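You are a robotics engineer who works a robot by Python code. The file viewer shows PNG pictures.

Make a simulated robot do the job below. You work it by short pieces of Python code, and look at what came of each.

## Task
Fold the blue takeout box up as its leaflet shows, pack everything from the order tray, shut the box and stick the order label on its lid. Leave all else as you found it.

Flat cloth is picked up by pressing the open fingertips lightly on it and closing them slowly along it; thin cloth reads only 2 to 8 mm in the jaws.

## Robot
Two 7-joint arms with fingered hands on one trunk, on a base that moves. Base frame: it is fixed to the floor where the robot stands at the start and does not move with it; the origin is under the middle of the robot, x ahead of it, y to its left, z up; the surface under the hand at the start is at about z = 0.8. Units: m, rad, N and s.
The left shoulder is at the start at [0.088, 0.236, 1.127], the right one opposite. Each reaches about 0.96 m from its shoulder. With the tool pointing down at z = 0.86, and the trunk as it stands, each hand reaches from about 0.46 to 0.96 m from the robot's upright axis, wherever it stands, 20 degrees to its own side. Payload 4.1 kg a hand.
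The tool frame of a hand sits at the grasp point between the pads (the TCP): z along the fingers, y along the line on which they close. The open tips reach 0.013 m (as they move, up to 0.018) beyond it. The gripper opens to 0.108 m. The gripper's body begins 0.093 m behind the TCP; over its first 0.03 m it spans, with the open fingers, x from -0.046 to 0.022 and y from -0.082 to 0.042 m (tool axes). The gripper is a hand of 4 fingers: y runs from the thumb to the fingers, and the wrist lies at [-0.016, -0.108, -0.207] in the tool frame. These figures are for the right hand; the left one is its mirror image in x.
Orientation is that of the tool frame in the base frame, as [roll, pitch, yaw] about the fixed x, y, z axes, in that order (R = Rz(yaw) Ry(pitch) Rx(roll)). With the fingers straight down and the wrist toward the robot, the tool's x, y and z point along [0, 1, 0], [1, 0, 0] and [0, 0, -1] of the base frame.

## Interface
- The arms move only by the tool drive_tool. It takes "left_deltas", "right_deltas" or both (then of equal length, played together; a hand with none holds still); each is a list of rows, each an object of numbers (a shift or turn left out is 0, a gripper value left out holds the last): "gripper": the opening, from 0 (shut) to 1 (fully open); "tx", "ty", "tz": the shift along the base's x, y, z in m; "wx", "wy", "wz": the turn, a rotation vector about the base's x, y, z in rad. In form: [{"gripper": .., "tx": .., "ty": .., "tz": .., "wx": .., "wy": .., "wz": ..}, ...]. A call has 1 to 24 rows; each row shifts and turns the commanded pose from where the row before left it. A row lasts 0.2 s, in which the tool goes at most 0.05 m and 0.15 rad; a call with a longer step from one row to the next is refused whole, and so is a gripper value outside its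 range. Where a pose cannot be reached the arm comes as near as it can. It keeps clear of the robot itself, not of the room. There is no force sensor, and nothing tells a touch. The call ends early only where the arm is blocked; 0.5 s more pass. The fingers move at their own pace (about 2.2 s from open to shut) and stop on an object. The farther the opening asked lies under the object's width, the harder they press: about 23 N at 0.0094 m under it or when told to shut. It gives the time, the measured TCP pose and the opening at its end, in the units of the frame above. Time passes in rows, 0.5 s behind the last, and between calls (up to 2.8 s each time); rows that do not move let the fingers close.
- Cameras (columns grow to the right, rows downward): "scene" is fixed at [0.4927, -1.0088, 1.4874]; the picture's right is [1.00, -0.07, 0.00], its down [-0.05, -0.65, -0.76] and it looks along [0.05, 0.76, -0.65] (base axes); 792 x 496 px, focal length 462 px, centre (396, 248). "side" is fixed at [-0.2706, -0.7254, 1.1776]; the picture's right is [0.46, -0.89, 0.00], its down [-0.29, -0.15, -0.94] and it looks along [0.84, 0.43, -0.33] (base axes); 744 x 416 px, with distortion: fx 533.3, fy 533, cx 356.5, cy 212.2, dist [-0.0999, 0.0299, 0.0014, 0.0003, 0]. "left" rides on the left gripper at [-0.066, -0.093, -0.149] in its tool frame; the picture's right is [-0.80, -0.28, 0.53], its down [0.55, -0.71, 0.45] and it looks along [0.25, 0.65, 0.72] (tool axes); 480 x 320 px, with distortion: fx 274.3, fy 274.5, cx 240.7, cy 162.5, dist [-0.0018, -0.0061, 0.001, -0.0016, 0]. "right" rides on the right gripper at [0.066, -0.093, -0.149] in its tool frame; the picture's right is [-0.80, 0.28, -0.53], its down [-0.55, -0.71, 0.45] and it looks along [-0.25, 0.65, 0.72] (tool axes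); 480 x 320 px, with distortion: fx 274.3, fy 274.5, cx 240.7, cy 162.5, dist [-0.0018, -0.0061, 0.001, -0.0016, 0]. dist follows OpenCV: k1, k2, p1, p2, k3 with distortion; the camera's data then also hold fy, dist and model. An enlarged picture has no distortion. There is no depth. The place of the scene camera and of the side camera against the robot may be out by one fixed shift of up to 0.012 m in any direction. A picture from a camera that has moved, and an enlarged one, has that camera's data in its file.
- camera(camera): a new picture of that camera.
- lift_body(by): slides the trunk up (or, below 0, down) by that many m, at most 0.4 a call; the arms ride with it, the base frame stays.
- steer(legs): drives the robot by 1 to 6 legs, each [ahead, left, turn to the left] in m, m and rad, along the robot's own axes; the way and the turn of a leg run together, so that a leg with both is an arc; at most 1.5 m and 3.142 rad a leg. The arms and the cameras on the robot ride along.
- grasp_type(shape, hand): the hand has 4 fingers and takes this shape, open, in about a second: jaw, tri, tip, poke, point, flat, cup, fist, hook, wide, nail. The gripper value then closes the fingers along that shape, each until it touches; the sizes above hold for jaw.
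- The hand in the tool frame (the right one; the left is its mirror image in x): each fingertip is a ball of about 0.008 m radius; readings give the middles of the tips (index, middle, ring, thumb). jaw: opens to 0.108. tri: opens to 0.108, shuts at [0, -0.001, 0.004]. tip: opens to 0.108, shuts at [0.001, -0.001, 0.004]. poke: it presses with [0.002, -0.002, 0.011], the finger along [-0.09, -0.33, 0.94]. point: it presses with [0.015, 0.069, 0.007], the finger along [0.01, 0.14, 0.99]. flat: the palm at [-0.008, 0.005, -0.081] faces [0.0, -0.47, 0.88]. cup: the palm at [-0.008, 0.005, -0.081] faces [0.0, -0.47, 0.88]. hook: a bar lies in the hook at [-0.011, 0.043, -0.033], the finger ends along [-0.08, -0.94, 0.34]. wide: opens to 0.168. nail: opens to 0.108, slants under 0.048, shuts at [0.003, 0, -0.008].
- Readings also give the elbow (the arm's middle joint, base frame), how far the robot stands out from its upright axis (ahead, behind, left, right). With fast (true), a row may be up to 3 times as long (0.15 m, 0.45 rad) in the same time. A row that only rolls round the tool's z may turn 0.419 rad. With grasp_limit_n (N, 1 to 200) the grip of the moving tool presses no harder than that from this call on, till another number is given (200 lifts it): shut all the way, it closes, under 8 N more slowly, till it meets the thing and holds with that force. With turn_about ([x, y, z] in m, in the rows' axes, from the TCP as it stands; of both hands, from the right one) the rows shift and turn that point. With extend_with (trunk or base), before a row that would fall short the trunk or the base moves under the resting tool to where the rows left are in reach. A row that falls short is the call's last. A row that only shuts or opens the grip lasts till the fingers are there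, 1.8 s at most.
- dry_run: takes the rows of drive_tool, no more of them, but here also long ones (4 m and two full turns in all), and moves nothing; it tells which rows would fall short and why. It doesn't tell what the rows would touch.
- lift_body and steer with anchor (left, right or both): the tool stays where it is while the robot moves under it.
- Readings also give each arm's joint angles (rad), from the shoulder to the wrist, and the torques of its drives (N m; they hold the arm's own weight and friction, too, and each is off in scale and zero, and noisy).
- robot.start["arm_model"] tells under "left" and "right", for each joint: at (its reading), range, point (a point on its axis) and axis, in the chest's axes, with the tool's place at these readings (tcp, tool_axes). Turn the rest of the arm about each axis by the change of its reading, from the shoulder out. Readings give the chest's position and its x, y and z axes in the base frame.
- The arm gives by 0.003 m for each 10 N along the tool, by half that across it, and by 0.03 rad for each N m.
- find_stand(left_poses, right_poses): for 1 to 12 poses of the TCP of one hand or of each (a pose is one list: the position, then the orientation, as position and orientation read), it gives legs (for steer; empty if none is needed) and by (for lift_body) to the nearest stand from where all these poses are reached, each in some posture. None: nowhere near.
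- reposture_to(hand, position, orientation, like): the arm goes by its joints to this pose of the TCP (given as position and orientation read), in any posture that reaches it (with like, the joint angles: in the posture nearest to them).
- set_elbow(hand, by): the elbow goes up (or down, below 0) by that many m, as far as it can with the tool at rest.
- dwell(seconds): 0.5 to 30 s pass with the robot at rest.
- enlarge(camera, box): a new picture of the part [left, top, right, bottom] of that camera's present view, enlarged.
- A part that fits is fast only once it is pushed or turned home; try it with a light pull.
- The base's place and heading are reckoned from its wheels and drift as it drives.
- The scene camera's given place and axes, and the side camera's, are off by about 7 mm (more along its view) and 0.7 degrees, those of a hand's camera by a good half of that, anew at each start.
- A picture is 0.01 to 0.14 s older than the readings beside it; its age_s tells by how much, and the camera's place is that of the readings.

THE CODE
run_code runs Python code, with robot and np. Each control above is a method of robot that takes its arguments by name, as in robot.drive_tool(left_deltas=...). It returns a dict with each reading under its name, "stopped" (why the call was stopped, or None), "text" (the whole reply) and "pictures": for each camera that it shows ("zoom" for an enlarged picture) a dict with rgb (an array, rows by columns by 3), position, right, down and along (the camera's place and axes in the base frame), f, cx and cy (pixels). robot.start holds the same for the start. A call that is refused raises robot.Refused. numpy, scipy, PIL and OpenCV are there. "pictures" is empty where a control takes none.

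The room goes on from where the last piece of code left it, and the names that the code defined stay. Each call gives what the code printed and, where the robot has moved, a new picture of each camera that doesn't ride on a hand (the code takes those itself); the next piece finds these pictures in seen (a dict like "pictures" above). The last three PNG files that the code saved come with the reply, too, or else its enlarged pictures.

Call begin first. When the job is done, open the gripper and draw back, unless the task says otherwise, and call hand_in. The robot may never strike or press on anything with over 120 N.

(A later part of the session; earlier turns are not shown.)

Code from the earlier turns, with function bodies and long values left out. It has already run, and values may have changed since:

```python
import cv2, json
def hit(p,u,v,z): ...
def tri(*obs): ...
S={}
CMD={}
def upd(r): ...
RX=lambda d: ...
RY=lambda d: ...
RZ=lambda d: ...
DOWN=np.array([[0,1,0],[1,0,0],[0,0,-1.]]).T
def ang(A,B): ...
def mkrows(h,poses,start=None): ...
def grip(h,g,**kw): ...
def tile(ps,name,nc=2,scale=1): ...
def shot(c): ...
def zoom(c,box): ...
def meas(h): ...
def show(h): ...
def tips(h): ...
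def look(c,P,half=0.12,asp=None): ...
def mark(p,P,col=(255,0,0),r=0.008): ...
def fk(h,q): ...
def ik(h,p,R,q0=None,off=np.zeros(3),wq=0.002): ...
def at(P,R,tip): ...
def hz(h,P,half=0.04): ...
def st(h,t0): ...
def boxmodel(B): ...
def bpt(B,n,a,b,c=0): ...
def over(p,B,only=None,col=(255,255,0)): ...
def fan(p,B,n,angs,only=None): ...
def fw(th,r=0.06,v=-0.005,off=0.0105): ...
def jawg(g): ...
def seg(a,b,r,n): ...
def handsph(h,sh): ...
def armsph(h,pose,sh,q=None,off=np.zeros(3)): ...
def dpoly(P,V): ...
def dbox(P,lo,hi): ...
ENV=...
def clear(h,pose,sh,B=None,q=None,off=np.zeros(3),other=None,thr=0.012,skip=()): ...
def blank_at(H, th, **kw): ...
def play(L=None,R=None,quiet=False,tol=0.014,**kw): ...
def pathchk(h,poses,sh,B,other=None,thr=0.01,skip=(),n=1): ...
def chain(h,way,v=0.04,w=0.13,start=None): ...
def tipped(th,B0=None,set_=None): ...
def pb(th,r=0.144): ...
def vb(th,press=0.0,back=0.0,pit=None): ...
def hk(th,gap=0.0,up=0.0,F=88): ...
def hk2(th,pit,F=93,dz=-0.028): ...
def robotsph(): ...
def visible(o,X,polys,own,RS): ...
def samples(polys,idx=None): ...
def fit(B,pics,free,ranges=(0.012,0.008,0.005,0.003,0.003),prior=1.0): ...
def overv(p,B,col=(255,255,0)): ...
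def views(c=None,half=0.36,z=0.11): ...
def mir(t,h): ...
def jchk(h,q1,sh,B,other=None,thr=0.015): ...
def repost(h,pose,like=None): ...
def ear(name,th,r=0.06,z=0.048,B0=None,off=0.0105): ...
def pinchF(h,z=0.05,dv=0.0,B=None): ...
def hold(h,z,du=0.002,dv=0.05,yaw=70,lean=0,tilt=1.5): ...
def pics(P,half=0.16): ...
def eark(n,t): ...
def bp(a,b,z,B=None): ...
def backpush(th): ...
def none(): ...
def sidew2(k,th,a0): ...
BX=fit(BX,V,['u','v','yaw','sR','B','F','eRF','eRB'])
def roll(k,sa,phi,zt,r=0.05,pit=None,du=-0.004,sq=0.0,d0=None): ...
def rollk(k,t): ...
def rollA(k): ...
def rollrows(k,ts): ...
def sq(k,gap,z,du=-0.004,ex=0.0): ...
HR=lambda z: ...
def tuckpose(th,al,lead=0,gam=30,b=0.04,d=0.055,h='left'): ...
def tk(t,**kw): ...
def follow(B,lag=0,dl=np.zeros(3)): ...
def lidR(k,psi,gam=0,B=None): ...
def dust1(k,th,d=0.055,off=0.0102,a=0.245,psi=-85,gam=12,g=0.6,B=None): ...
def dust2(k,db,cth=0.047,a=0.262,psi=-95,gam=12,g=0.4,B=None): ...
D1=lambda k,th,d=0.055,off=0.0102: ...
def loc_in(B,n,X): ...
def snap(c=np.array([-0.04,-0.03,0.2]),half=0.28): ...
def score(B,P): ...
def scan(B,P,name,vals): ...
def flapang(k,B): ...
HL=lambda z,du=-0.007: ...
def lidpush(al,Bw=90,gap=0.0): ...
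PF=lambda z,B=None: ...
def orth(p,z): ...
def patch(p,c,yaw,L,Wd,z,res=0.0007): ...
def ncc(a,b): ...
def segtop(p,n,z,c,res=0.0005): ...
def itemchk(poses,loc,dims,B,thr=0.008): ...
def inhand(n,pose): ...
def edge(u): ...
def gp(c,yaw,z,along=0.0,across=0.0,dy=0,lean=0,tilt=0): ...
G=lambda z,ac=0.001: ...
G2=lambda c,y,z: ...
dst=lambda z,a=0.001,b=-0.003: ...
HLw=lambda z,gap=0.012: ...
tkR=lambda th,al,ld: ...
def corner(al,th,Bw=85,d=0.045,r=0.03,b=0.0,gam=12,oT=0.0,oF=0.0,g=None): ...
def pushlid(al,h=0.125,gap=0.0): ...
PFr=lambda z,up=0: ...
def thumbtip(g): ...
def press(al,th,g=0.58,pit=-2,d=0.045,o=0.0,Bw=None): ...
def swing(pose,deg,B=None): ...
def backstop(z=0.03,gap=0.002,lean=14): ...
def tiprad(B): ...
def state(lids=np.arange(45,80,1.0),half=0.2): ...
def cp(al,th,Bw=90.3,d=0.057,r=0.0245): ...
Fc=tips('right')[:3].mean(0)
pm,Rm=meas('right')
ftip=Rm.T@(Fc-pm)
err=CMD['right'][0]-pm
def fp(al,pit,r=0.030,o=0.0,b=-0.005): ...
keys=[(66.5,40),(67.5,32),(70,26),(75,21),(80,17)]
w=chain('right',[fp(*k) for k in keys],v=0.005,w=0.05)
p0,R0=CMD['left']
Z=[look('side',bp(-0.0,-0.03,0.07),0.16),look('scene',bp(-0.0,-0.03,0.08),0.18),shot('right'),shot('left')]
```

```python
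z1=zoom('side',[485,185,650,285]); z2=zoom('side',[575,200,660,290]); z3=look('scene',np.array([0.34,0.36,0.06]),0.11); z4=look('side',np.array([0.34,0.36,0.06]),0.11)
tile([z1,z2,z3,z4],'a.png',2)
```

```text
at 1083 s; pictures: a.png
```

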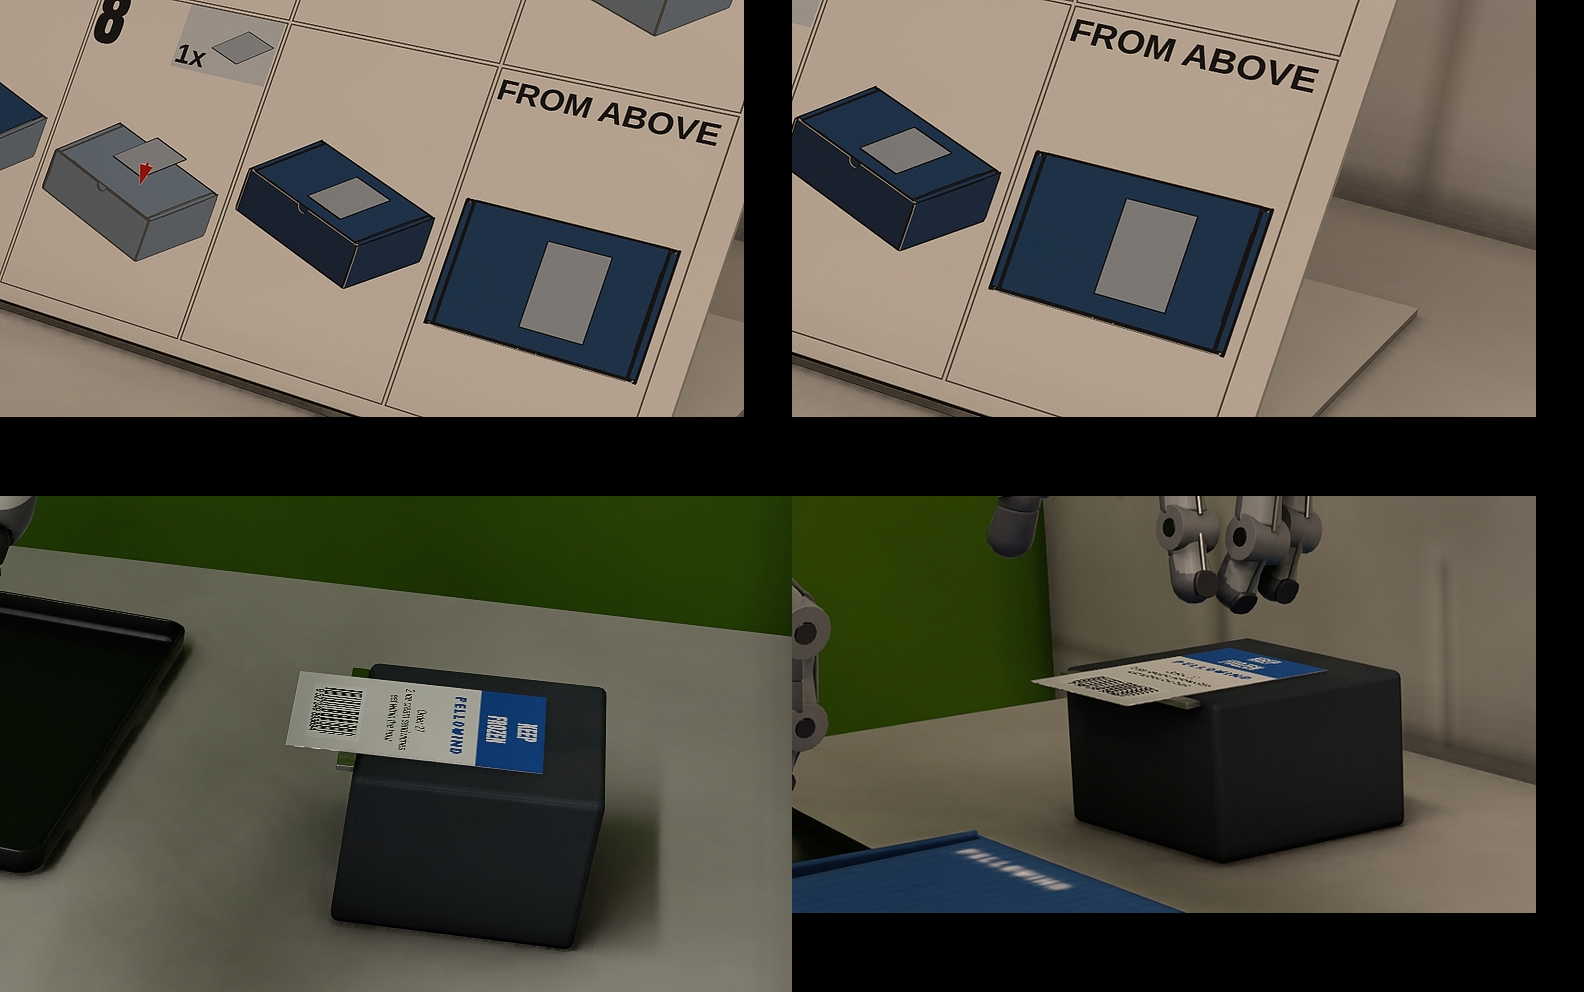

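```python
src=np.array([[1037,151],[1273,209],[1224,356],[989,288]],np.float32); dst=np.array([[0.0855,0.128],[0.0855,-0.128],[-0.0855,-0.128],[-0.0855,0.128]],np.float32)
Hm=cv2.getPerspectiveTransform(src,dst)
Lq=cv2.perspectiveTransform(np.array([[[1127,198],[1197,216],[1165,313],[1095,293]]],np.float32),Hm)[0]; print(Lq.round(4),Lq.mean(0))
s=[(299,671-496),(545,697-496),(543,773-496),(286,745-496)]
d=[(1031-792,680-496),(1224-792,648-496),(1328-792,670-496),(1121-792,704-496)]
LC=[]
for a,b in zip(s,d):
    X,e=tri((z3,*a),(z4,*b)); LC.append(X); print(X.round(4),e)
LC=np.array(LC)
for a,b in[((374,664-496),None),((605,689-496),None),((604,806-496),(1399-792,672-496)),((353,783-496),(1218-792,708-496)),((337,766-496),(1184-792,706-496)),((332,919-496),(1224-792,861-496))]:
    if b: X,e=tri((z3,*a),(z4,*b)); print('disp',X.round(4),e)
    else: print('disp',hit(z3,*a,0.075).round(4))
P=pics(np.array([0.0,0.0,0.06]),0.2)
BX.update(lid=91,tuck=86)
B=fit(BX,P,['u','v','yaw','B','F','lid'],ranges=(0.005,0.003,0.003))
tile([overv(p,B) for p in P],'a.png',2)
```

```text
[[ 0.0575  0.0177]
 [ 0.0571 -0.0577]
 [-0.0577 -0.0585]
 [-0.0574  0.0171]] [-0.0001 -0.0203]
[0.2876 0.3932 0.0756] [0.0008, 0.0008]
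[0.401  0.4014 0.0742] [0.0014, 0.0014]
[0.4046 0.3223 0.0753] [0.0007, 0.0007]
[0.2906 0.3215 0.0744] [0.0016, 0.0016]
disp [0.3213 0.4097 0.075 ]
disp [0.4278 0.4127 0.075 ]
disp [0.4322 0.3037 0.0732] [0.001, 0.001]
disp [0.324  0.2954 0.0728] [0.0008, 0.0008]
disp [0.3153 0.3095 0.0727] [0.0008, 0.0008]
disp [0.3246 0.2967 0.0023] [0.0007, 0.0007]
{'u': 0.0157, 'v': 0.0046, 'yaw': -1.3, 'B': 91.3, 'F': 86.6, 'lid': 89.8}
at 1083 s; pictures: a.png
```

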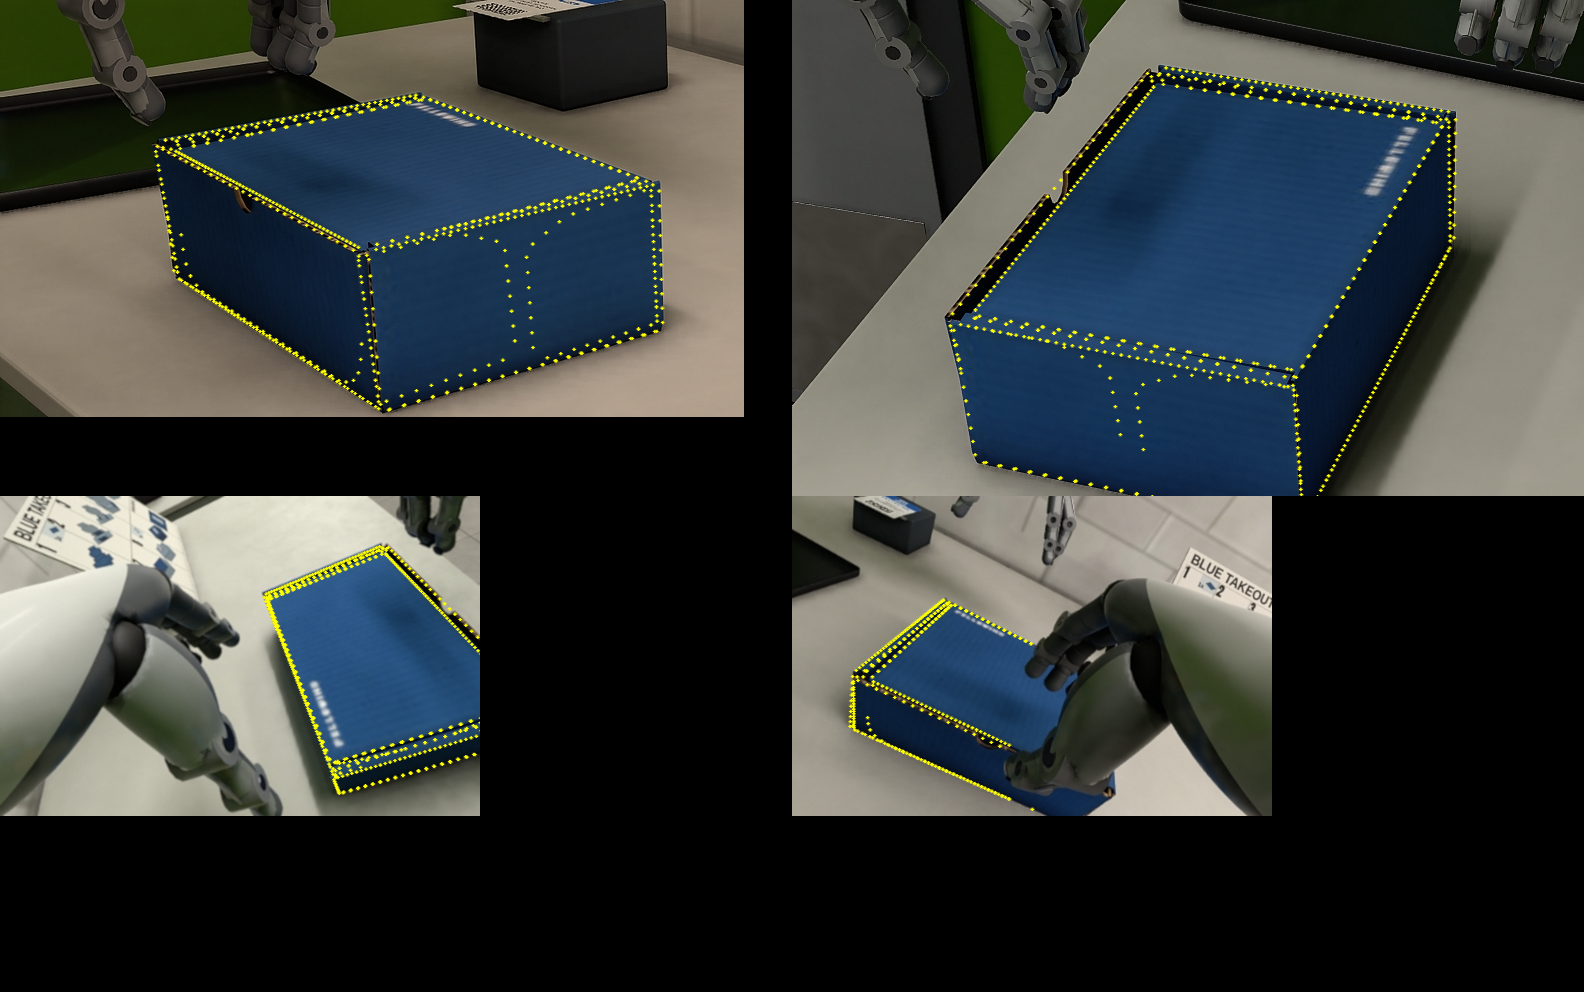

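```python
BX.update(u=0.0155,v=0.005,yaw=-1.3,B=91,F=86.8,lid=90,tuck=86)
print(ENV)
print([ (j['range']) for j in (robot.start['arm_model']['left']['joints'] if 'joints' in robot.start['arm_model']['left'] else [])], robot.start['arm_model']['left'].keys() if hasattr(robot.start['arm_model']['left'],'keys') else '')
UP=np.array([[0,0,1],[-1,0,0],[0,-1,0]],float)
print(UP@[0,0,1],UP@[0,1,0],np.linalg.det(UP))
rng=np.random.default_rng(0)
def sols(h,pose,n=30):
    out=[]
    for i in range(n):
        q0=np.r_[rng.uniform(-0.5,1.2),rng.uniform(0,1),rng.uniform(-1.6,-0.3),rng.uniform(0.6,2),rng.uniform(-3,3),rng.uniform(-1.5,1.5),rng.uniform(-3,3)]
        q,e,m=ik(h,pose[0],pose[1],q0,wq=0.001)
        if e<0.002 and m>0.1: out.append((round(m,2),q.round(2),fk(h,q)[2][3].round(2)))
    return out
for name,ps in[('disp',(np.array([0.298,0.357,0.075]),RZ(2)@RY(5)@UP)),('box',(np.array([-0.03,-0.015,0.12]),RZ(-1.3)@RY(20)@UP))]:
    print(name)
    for s_ in sols('left',ps,16): print(s_)
```

```text
{'table': ([-0.181, -0.9, -0.04], [0.55, 0.66, 0]), 'tray': ([-0.145, 0.3, 0], [0.22, 0.61, 0.035]), 'disp': ([0.265, 0.295, 0], [0.44, 0.43, 0.08])}
[] dict_keys(['at', 'range', 'point', 'axis', 'slides', 'tcp', 'tool_axes'])
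[1. 0. 0.] [ 0.  0. -1.] 1.0
disp
(np.float64(0.34), array([ 0.46,  0.15, -0.24,  0.93, -0.1 , -0.54, -2.66]), array([-0.22,  0.33,  0.29]))
(np.float64(0.78), array([ 0.51,  0.38, -0.74,  0.93, -0.07, -0.51, -2.13]), array([-0.21,  0.4 ,  0.31]))
(np.float64(0.82), array([ 0.54,  0.42, -0.86,  0.94, -0.07, -0.5 , -2.  ]), array([-0.2 ,  0.42,  0.32]))
(np.float64(0.73), array([ 0.49,  0.33, -0.64,  0.93, -0.07, -0.51, -2.24]), array([-0.21,  0.39,  0.3 ]))
(np.float64(0.4), array([ 1.05,  0.58, -2.16,  0.91, -0.22, -0.43, -0.57]), array([-0.09,  0.44,  0.46]))
(np.float64(0.9), array([ 0.68,  0.55, -1.27,  0.94, -0.1 , -0.47, -1.56]), array([-0.17,  0.45,  0.36]))
(np.float64(0.46), array([ 0.46,  0.2 , -0.35,  0.93, -0.09, -0.53, -2.55]), array([-0.22,  0.35,  0.29]))
box
(np.float64(0.44), array([ 0.27,  0.04, -1.28,  1.68, -0.29, -1.56, -1.83]), array([-0.32,  0.28,  0.25]))
(np.float64(0.39), array([ 0.61,  0.16, -1.58,  1.74,  0.  , -1.61, -1.42]), array([-0.2 ,  0.31,  0.3 ]))
(np.float64(0.41), array([ 0.43,  0.11, -1.43,  1.71, -0.15, -1.6 , -1.63]), array([-0.26,  0.3 ,  0.27]))
(np.float64(0.16), array([ 1.07,  0.13, -1.66,  1.65, -2.71,  1.49,  1.89]), array([-0.08,  0.26,  0.42]))
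at 1083 s; pictures: none, as the robot has not moved
```

```python
ENV['tray']=([-0.145,0.3,0],[0.22,0.61,0.015]); ENV['disp']=([0.315,0.295,0],[0.44,0.415,0.076])
RL=RZ(2)@RY(3)@UP
pre=(np.array([0.20,0.355,0.20]),RL)
q,e,m=ik('left',*pre,np.array([0.6,0.5,-1.1,1.2,-0.1,-0.6,-1.75]),wq=0.001); print(q.round(2),e,m)
oth=armsph('right',CMD['right'],jawg(0.5),np.array(S['right_joint angles']))
ok=jchk('left',q,jawg(0.3),BX,other=oth,thr=0.03); print(ok)
if ok:
    grip('left',0.25)
    repost('left',pre,q)
    pL=shot('left'); tile([pL,hz('left',np.array([0.34,0.357,0.075]),0.09)],'a.png',2)
```

```text
[ 0.48  0.83 -1.05  1.73 -0.05 -0.92 -1.75] 4.5574397020403815e-06 0.7855656730660938
True
left p [0.1405 0.0908 0.1897] err [-0.1 -1.5  1. ] aerr [-0.3  0.1  0. ] gap 0.0268 q [ 1.01  0.51 -1.07  1.33  1.66 -1.1  -0.63] elb [-0.077  0.406  0.46 ]
left p [0.2007 0.3577 0.2003] err [0.7 2.7 0.3] aerr [ 0.1  0.2 -0.1] gap 0.0273 q [ 0.49  0.85 -1.08  1.74 -0.05 -0.92 -1.73] elb [-0.248  0.555  0.389]
at 1087 s; pictures: scene, side, a.png
```

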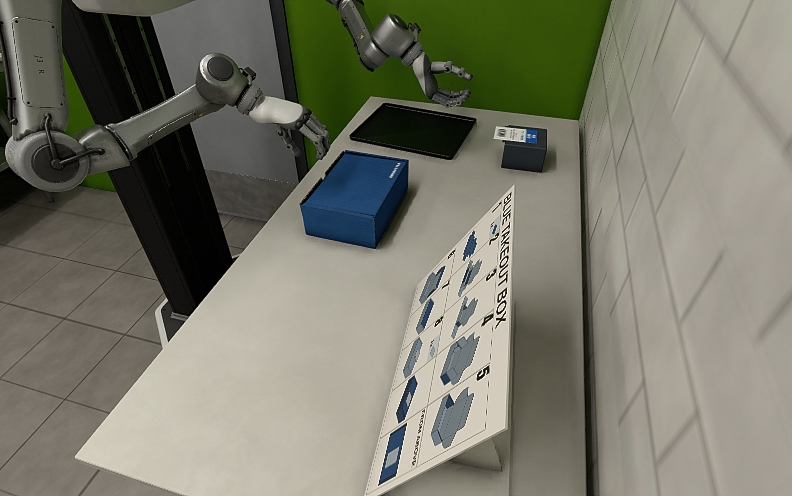

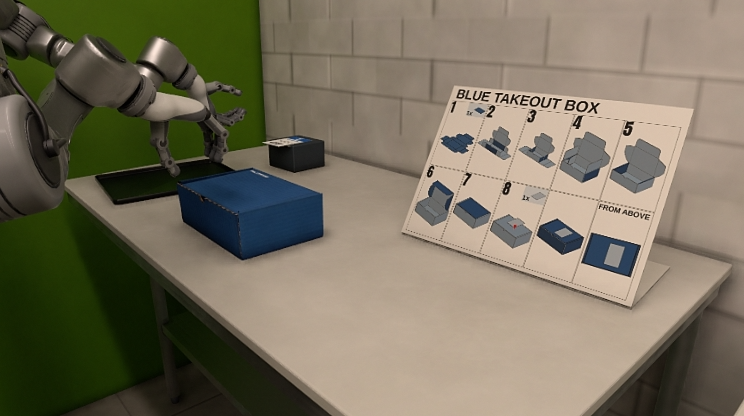

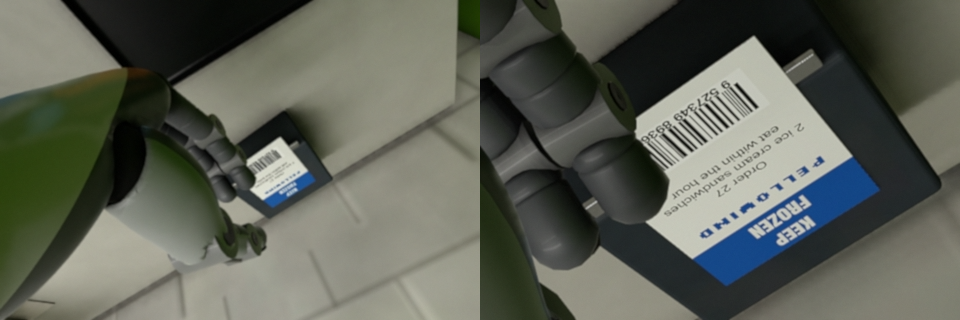

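```python
zA=hz('left',np.array([0.34,0.357,0.075]),0.09)
way=chain('left',[(np.array([0.245,0.356,0.12]),RL),(np.array([0.262,0.356,0.082]),RL)],v=0.02)
pathchk('left',way+[(np.array([0.298,0.357,0.075]),RL)],jawg(0.25),BX,thr=0.02)
play(L=way)
print(tips('left'))
zB=hz('left',np.array([0.32,0.357,0.075]),0.07); zs=look('scene',np.array([0.29,0.36,0.06]),0.11); zd=look('side',np.array([0.29,0.36,0.06]),0.11)
tile([mark(zA,LC),mark(zB,LC),mark(zs,np.vstack([LC,tips('left')])),mark(zd,np.vstack([LC,tips('left')]))],'a.png',2)
```

```text
7 e 0.000 m 0.97 [ 0.53  0.57 -1.07  1.11 -0.21 -0.56 -1.66] ['f0-tray 12', 'f1-tray 11', 'f2-tray 11']
8 e 0.000 m 0.86 [ 0.6   0.49 -1.08  0.9  -0.19 -0.45 -1.67] ['f0-table 20', 'f1-table 17', 'f2-table 19', 'f0-disp 5', 'f1-disp 5', 'f2-disp 8', 'th-disp 16']
left p [0.2612 0.3566 0.0824] err [-0.8  0.6  0.4] aerr [-0.   0.1 -0.1] gap 0.0273 q [ 0.53  0.58 -1.08  1.13 -0.21 -0.57 -1.65] elb [-0.219  0.471  0.336]
[[0.2641 0.3659 0.0614]
 [0.2643 0.3474 0.0611]
 [0.2614 0.3285 0.0606]
 [0.2648 0.3564 0.1041]]
at 1089 s; pictures: scene, side, a.png
```

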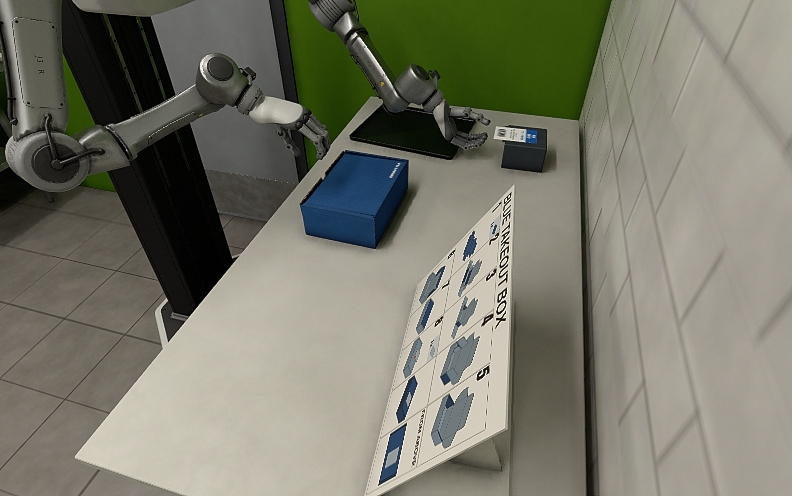

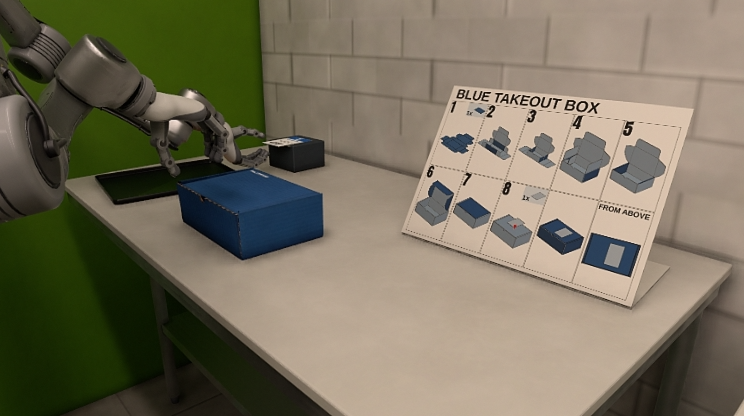

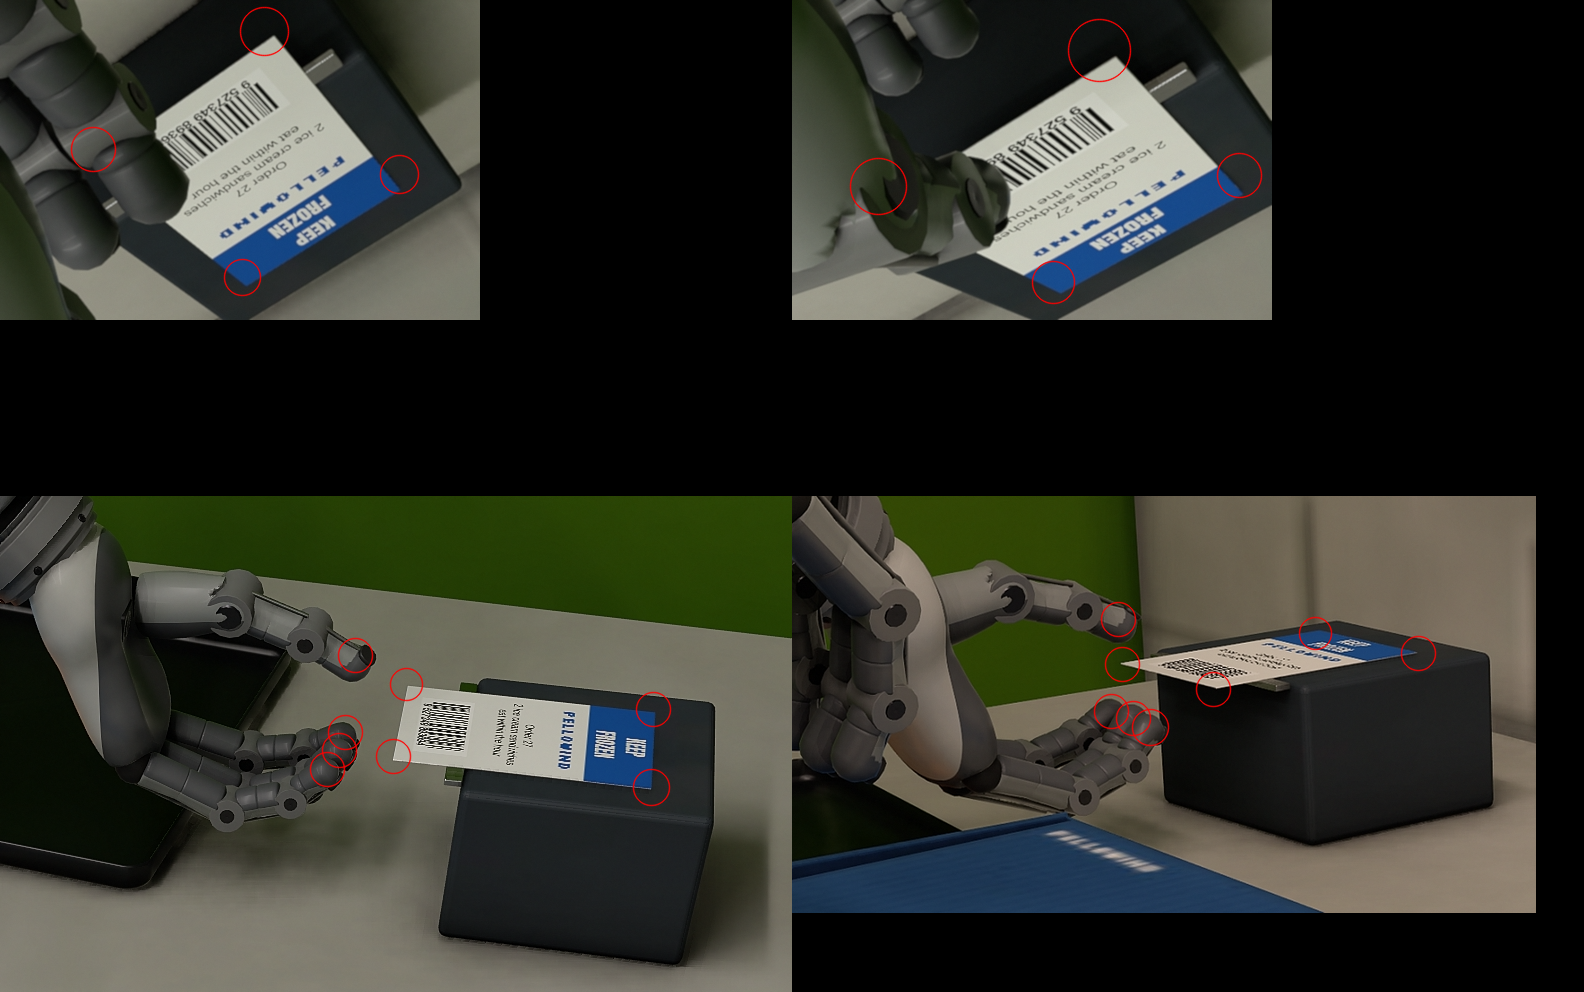

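```python
play(L=chain('left',[(np.array([0.280,0.3555,0.077]),RL),(np.array([0.2995,0.3555,0.0755]),RL)],v=0.006))
grip('left',0.09)
print(tips('left'))
zB=hz('left',np.array([0.31,0.357,0.075]),0.06); zs=look('scene',np.array([0.30,0.36,0.07]),0.07); zd=look('side',np.array([0.30,0.36,0.07]),0.07)
tile([zs,zd,zB],'a.png',2)
```

```text
left p [0.3001 0.3563 0.0751] err [ 0.6  0.8 -0.4] aerr [-0.   0.1  0. ] gap 0.0273 q [ 0.61  0.5  -1.09  0.92 -0.18 -0.47 -1.66] elb [-0.189  0.437  0.342]
left p [0.3004 0.3562 0.0748] err [ 0.9  0.7 -0.7] aerr [-0.   0.1  0. ] gap 0.0129 q [ 0.61  0.5  -1.09  0.92 -0.18 -0.47 -1.66] elb [-0.189  0.434  0.345]
[[0.3039 0.3643 0.0626]
 [0.3037 0.3463 0.0625]
 [0.3006 0.328  0.0621]
 [0.3026 0.3575 0.0868]]
at 1093 s; pictures: scene, side, a.png
```

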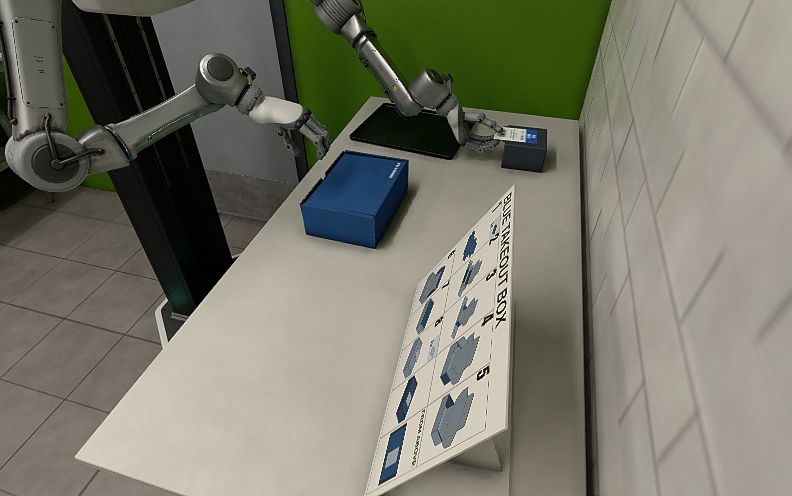

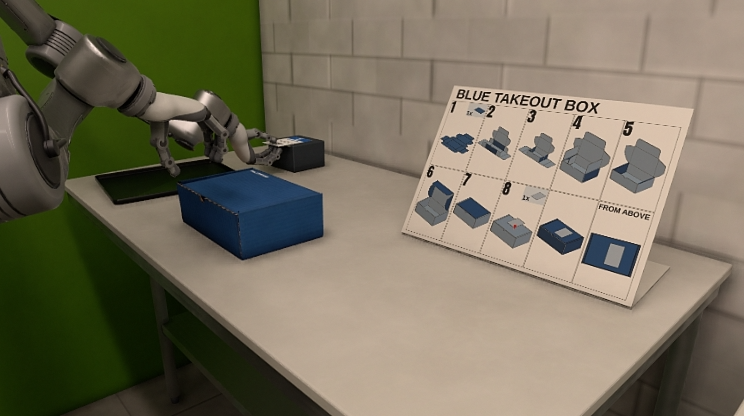

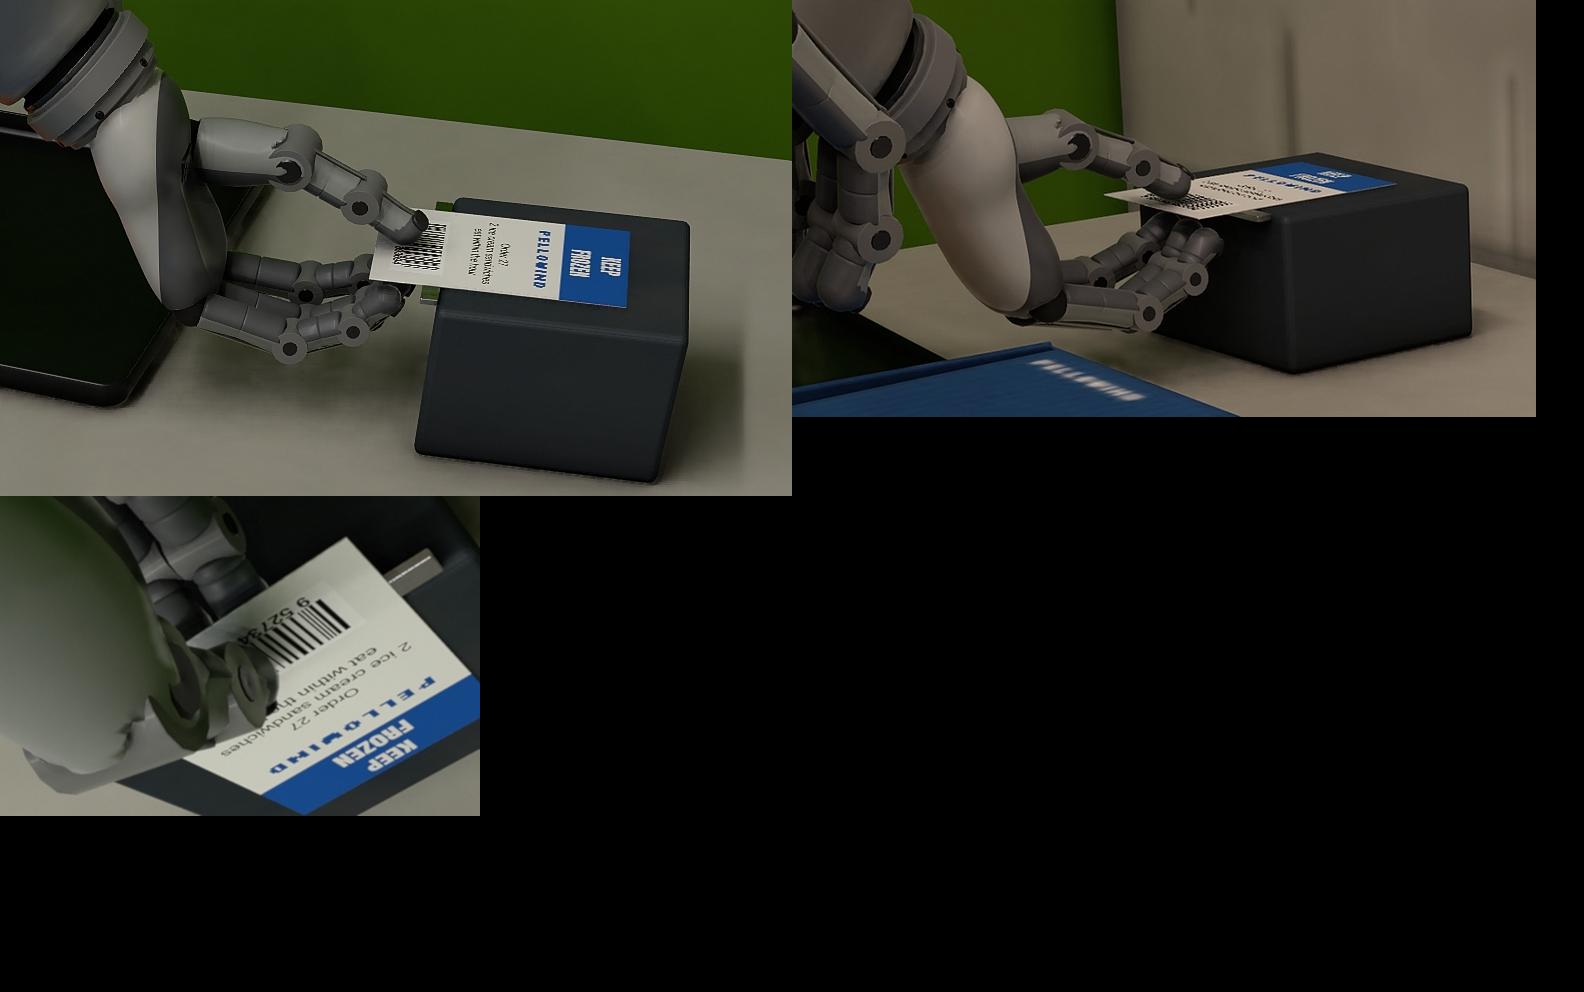

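```python
grip('left',0,grasp_limit_n=10)
print(tips('left'))
a=look('side',np.array([0.32,0.36,0.07]),0.07); a2=hz('left',np.array([0.31,0.357,0.075]),0.06)
p0=CMD['left'][0]
play(L=chain('left',[(p0+np.array([-0.002,0,0.010]),RL)],v=0.002))
zB=hz('left',np.array([0.31,0.357,0.085]),0.06); zd=look('side',np.array([0.32,0.36,0.07]),0.07)
tile([a,zd,a2,zB],'a.png',2)
```

```text
left p [0.3004 0.3562 0.0748] err [ 0.9  0.7 -0.7] aerr [0.1 0.1 0. ] gap 0.0022 q [ 0.61  0.5  -1.09  0.92 -0.18 -0.47 -1.66] elb [-0.189  0.434  0.345]
[[0.3026 0.3646 0.0705]
 [0.3034 0.3463 0.0703]
 [0.3022 0.3279 0.0712]
 [0.3026 0.3559 0.0825]]
left p [0.2964 0.3548 0.0838] err [-1.1 -0.7 -1.7] aerr [0.1 0.1 0. ] gap 0.0005 q [ 0.61  0.52 -1.1   0.98 -0.16 -0.5  -1.67] elb [-0.188  0.445  0.349]
at 1095 s; pictures: scene, side, a.png
```

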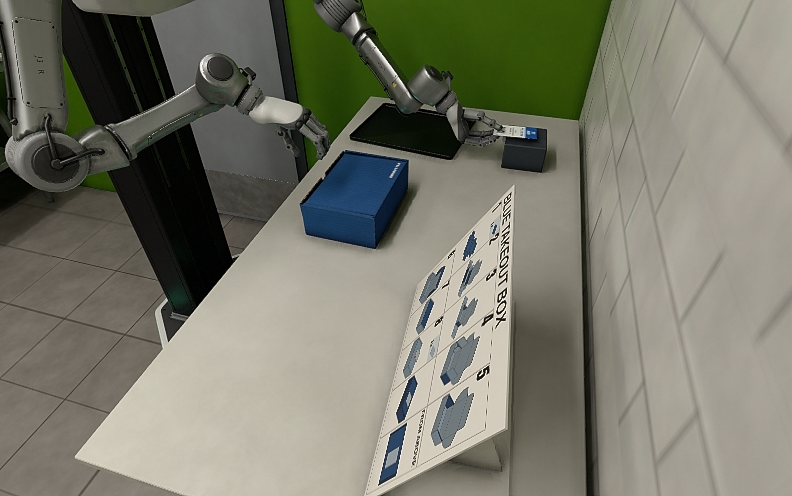

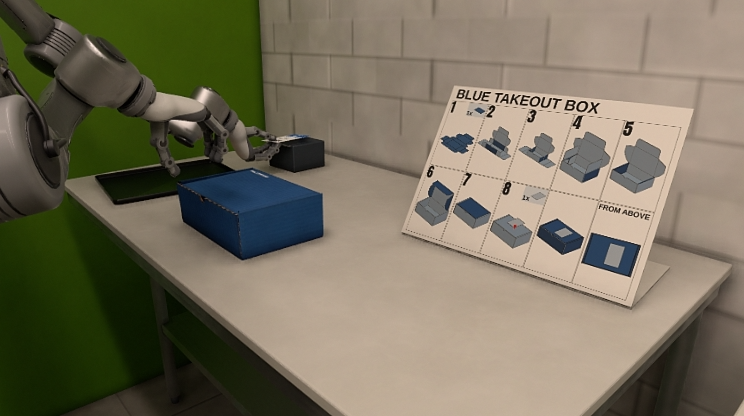

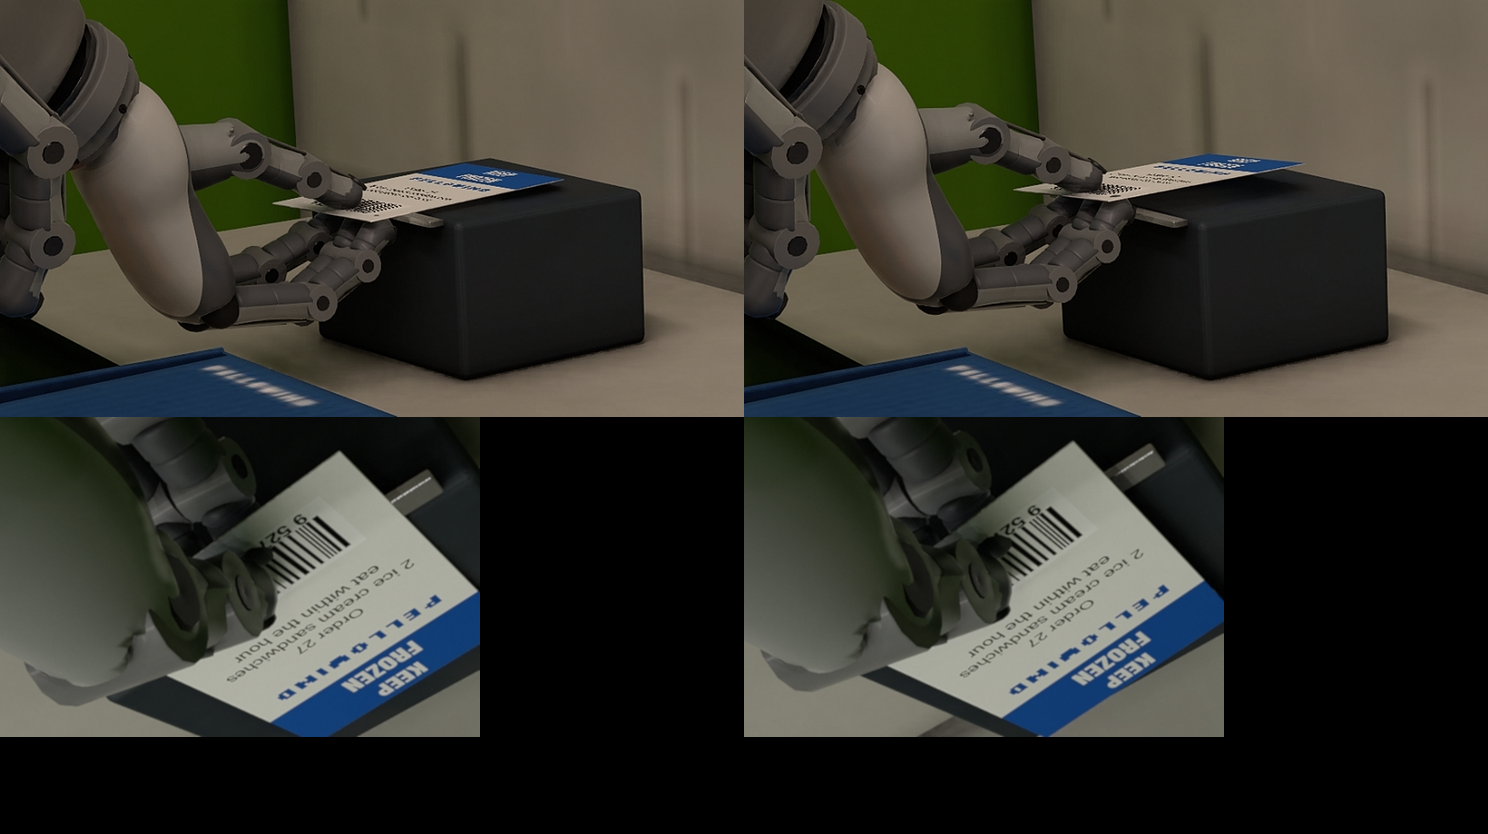

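```python
play(L=chain('left',[(np.array([0.28,0.355,0.12]),RL),(np.array([0.22,0.35,0.18]),RL)],v=0.012))
gR=0.3
def fingertips(g,h='right'):
    T=jawg(g); return T*[-1,1,1] if h=='left' else T
def rpress(a,b,z,lean=10,g=gR,yaw=78):
    R=RZ(BX['yaw'])@RY(-lean)@RZ(yaw)@DOWN; T=fingertips(g)
    return at(bp(a,b,z+0.008),R,(T[0]+T[3])/2)
rp=rpress(0.046,-0.02,0.091)
print([(RZ(-BX['yaw'])@(t-bp(0,0,0))).round(4) for t in fingertips(gR)@rp[1].T+rp[0]])
hov=rpress(0.06,-0.07,0.17)
wR=chain('right',[(np.array([-0.04,-0.06,0.19]),RZ(30)@CMD['right'][1]),hov],v=0.03)
pathchk('right',wR+[rp],jawg(gR),BX,thr=0.02)
print(robot.dry_run(right_deltas=mkrows('right',wR))['text'][:150])
phi=24
RB=RZ(BX['yaw'])@RY(phi)@UP
lp=at(bp(0.0575,-0.02,0.087),RB,[0,0,0.102]); print(lp[0])
wL=chain('left',[(np.array([0.08,0.2,0.20]),RZ(0)@RY(12)@UP),(lp[0]+np.array([0,0,0.05]),RB)],v=0.025)
qr=ik('right',*rp,np.array([0.5,0.5,-1,1.6,1,-1,1]))[0]
oth=armsph('right',hov,jawg(gR),ik('right',*hov)[0])
pathchk('left',wL+[lp],'jaw0',BX,other=oth,thr=0.03)
print(robot.dry_run(left_deltas=mkrows('left',wL))['text'][:150])
```

```text
left p [0.2214 0.3494 0.1818] err [ 1.4 -0.6  1.8] aerr [-0.  0. -0.] gap 0.0005 q [ 0.52  0.79 -1.09  1.62 -0.06 -0.87 -1.72] elb [-0.235  0.537  0.377]
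[array([0.0462, 0.0055, 0.0984]), array([0.0646, 0.0018, 0.1016]), array([ 0.0812, -0.0019,  0.1086]), array([ 0.0458, -0.0455,  0.0996])]
12 e 0.000 m 0.75 [ 0.97  0.81 -1.72  1.77  0.49 -0.33  0.42] ['f1-B 14', 'f2-B 14', 'f0-lid 4', 'f1-lid 7', 'f2-lid 14', 'th-lid 5']
every row is in reach
right fingertips at the last pose, as now bent (base frame): [[0.529, -0.145, 0.977], [0.544, -0.156, 0.981], [0.558, -0.165, 0.
[-0.0206 -0.0142  0.1285]
19 e 0.000 m 0.37 [ 0.5   0.12 -1.4   1.74 -0.01 -1.64 -1.63] ['f0-F 12', 'f1-F 10', 'f2-F 11', 'f0-lid 12', 'f1-lid 10', 'f2-lid 12', 'f0-tuck 13', 'f1-tuck 10', 'f2-tuck 12']
left hand would fall short: row 19 (row 19: the arm would meet the other arm; short by 0.012 m and 0.017 rad; another posture of the arm reaches the l
at 1099 s; pictures: scene, side
```

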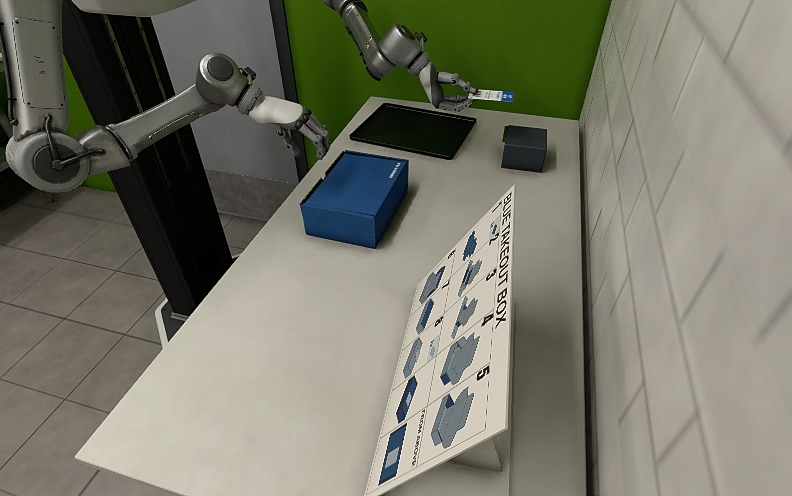

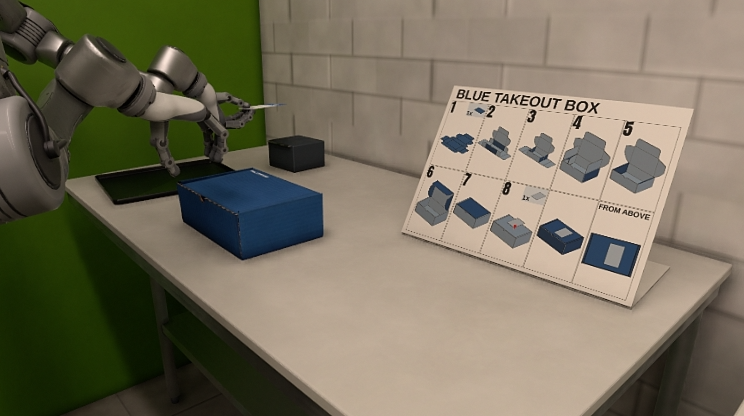

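```python
hov=rpress(0.06,-0.11,0.17)
wR=chain('right',[(np.array([-0.04,-0.07,0.19]),RZ(30)@CMD['right'][1]),hov],v=0.03); wR[1]=wR[1]+(gR,)
play(R=wR)
t=robot.dry_run(left_deltas=mkrows('left',wL))['text']; print(t[:150])
if 'every row' in t:
    play(L=wL)
    c=np.array([0.02,-0.015,0.15])
    zs=look('scene',c,0.1); zd=look('side',c,0.1); zl=shot('left'); zr=shot('right')
    LT=np.array([[s*0.038,0,z] for z in(-0.012,0.103) for s in(-1,1)])
    pm,Rm=meas('left'); LW=LT@Rm.T+pm
    tile([mark(z,LW,r=0.002) for z in(zs,zd,zl,zr)],'a.png',2)
```

```text
right p [ 0.0771 -0.109   0.183 ] err [ 0.9 -2.1  1. ] aerr [-0.1 -0.1  0.3] gap 0.0334 q [ 1.17  1.08 -1.86  1.95  0.68 -0.21  0.31] elb [-0.134 -0.448  0.58 ]
every row is in reach
left fingertips at the last pose, as now bent (base frame): [[0.446, -0.087, 0.97], [0.439, -0.103, 0.971], [0.43, -0.118, 0.973
left p [-0.0221 -0.0169  0.1774] err [-1.5 -2.7 -1.1] aerr [ 0.3  0.  -0.2] gap 0.0004 q [ 0.52  0.11 -1.37  1.87  0.01 -1.78 -1.66] elb [-0.227  0.298  0.286]
at 1107 s; pictures: scene, side, a.png
```

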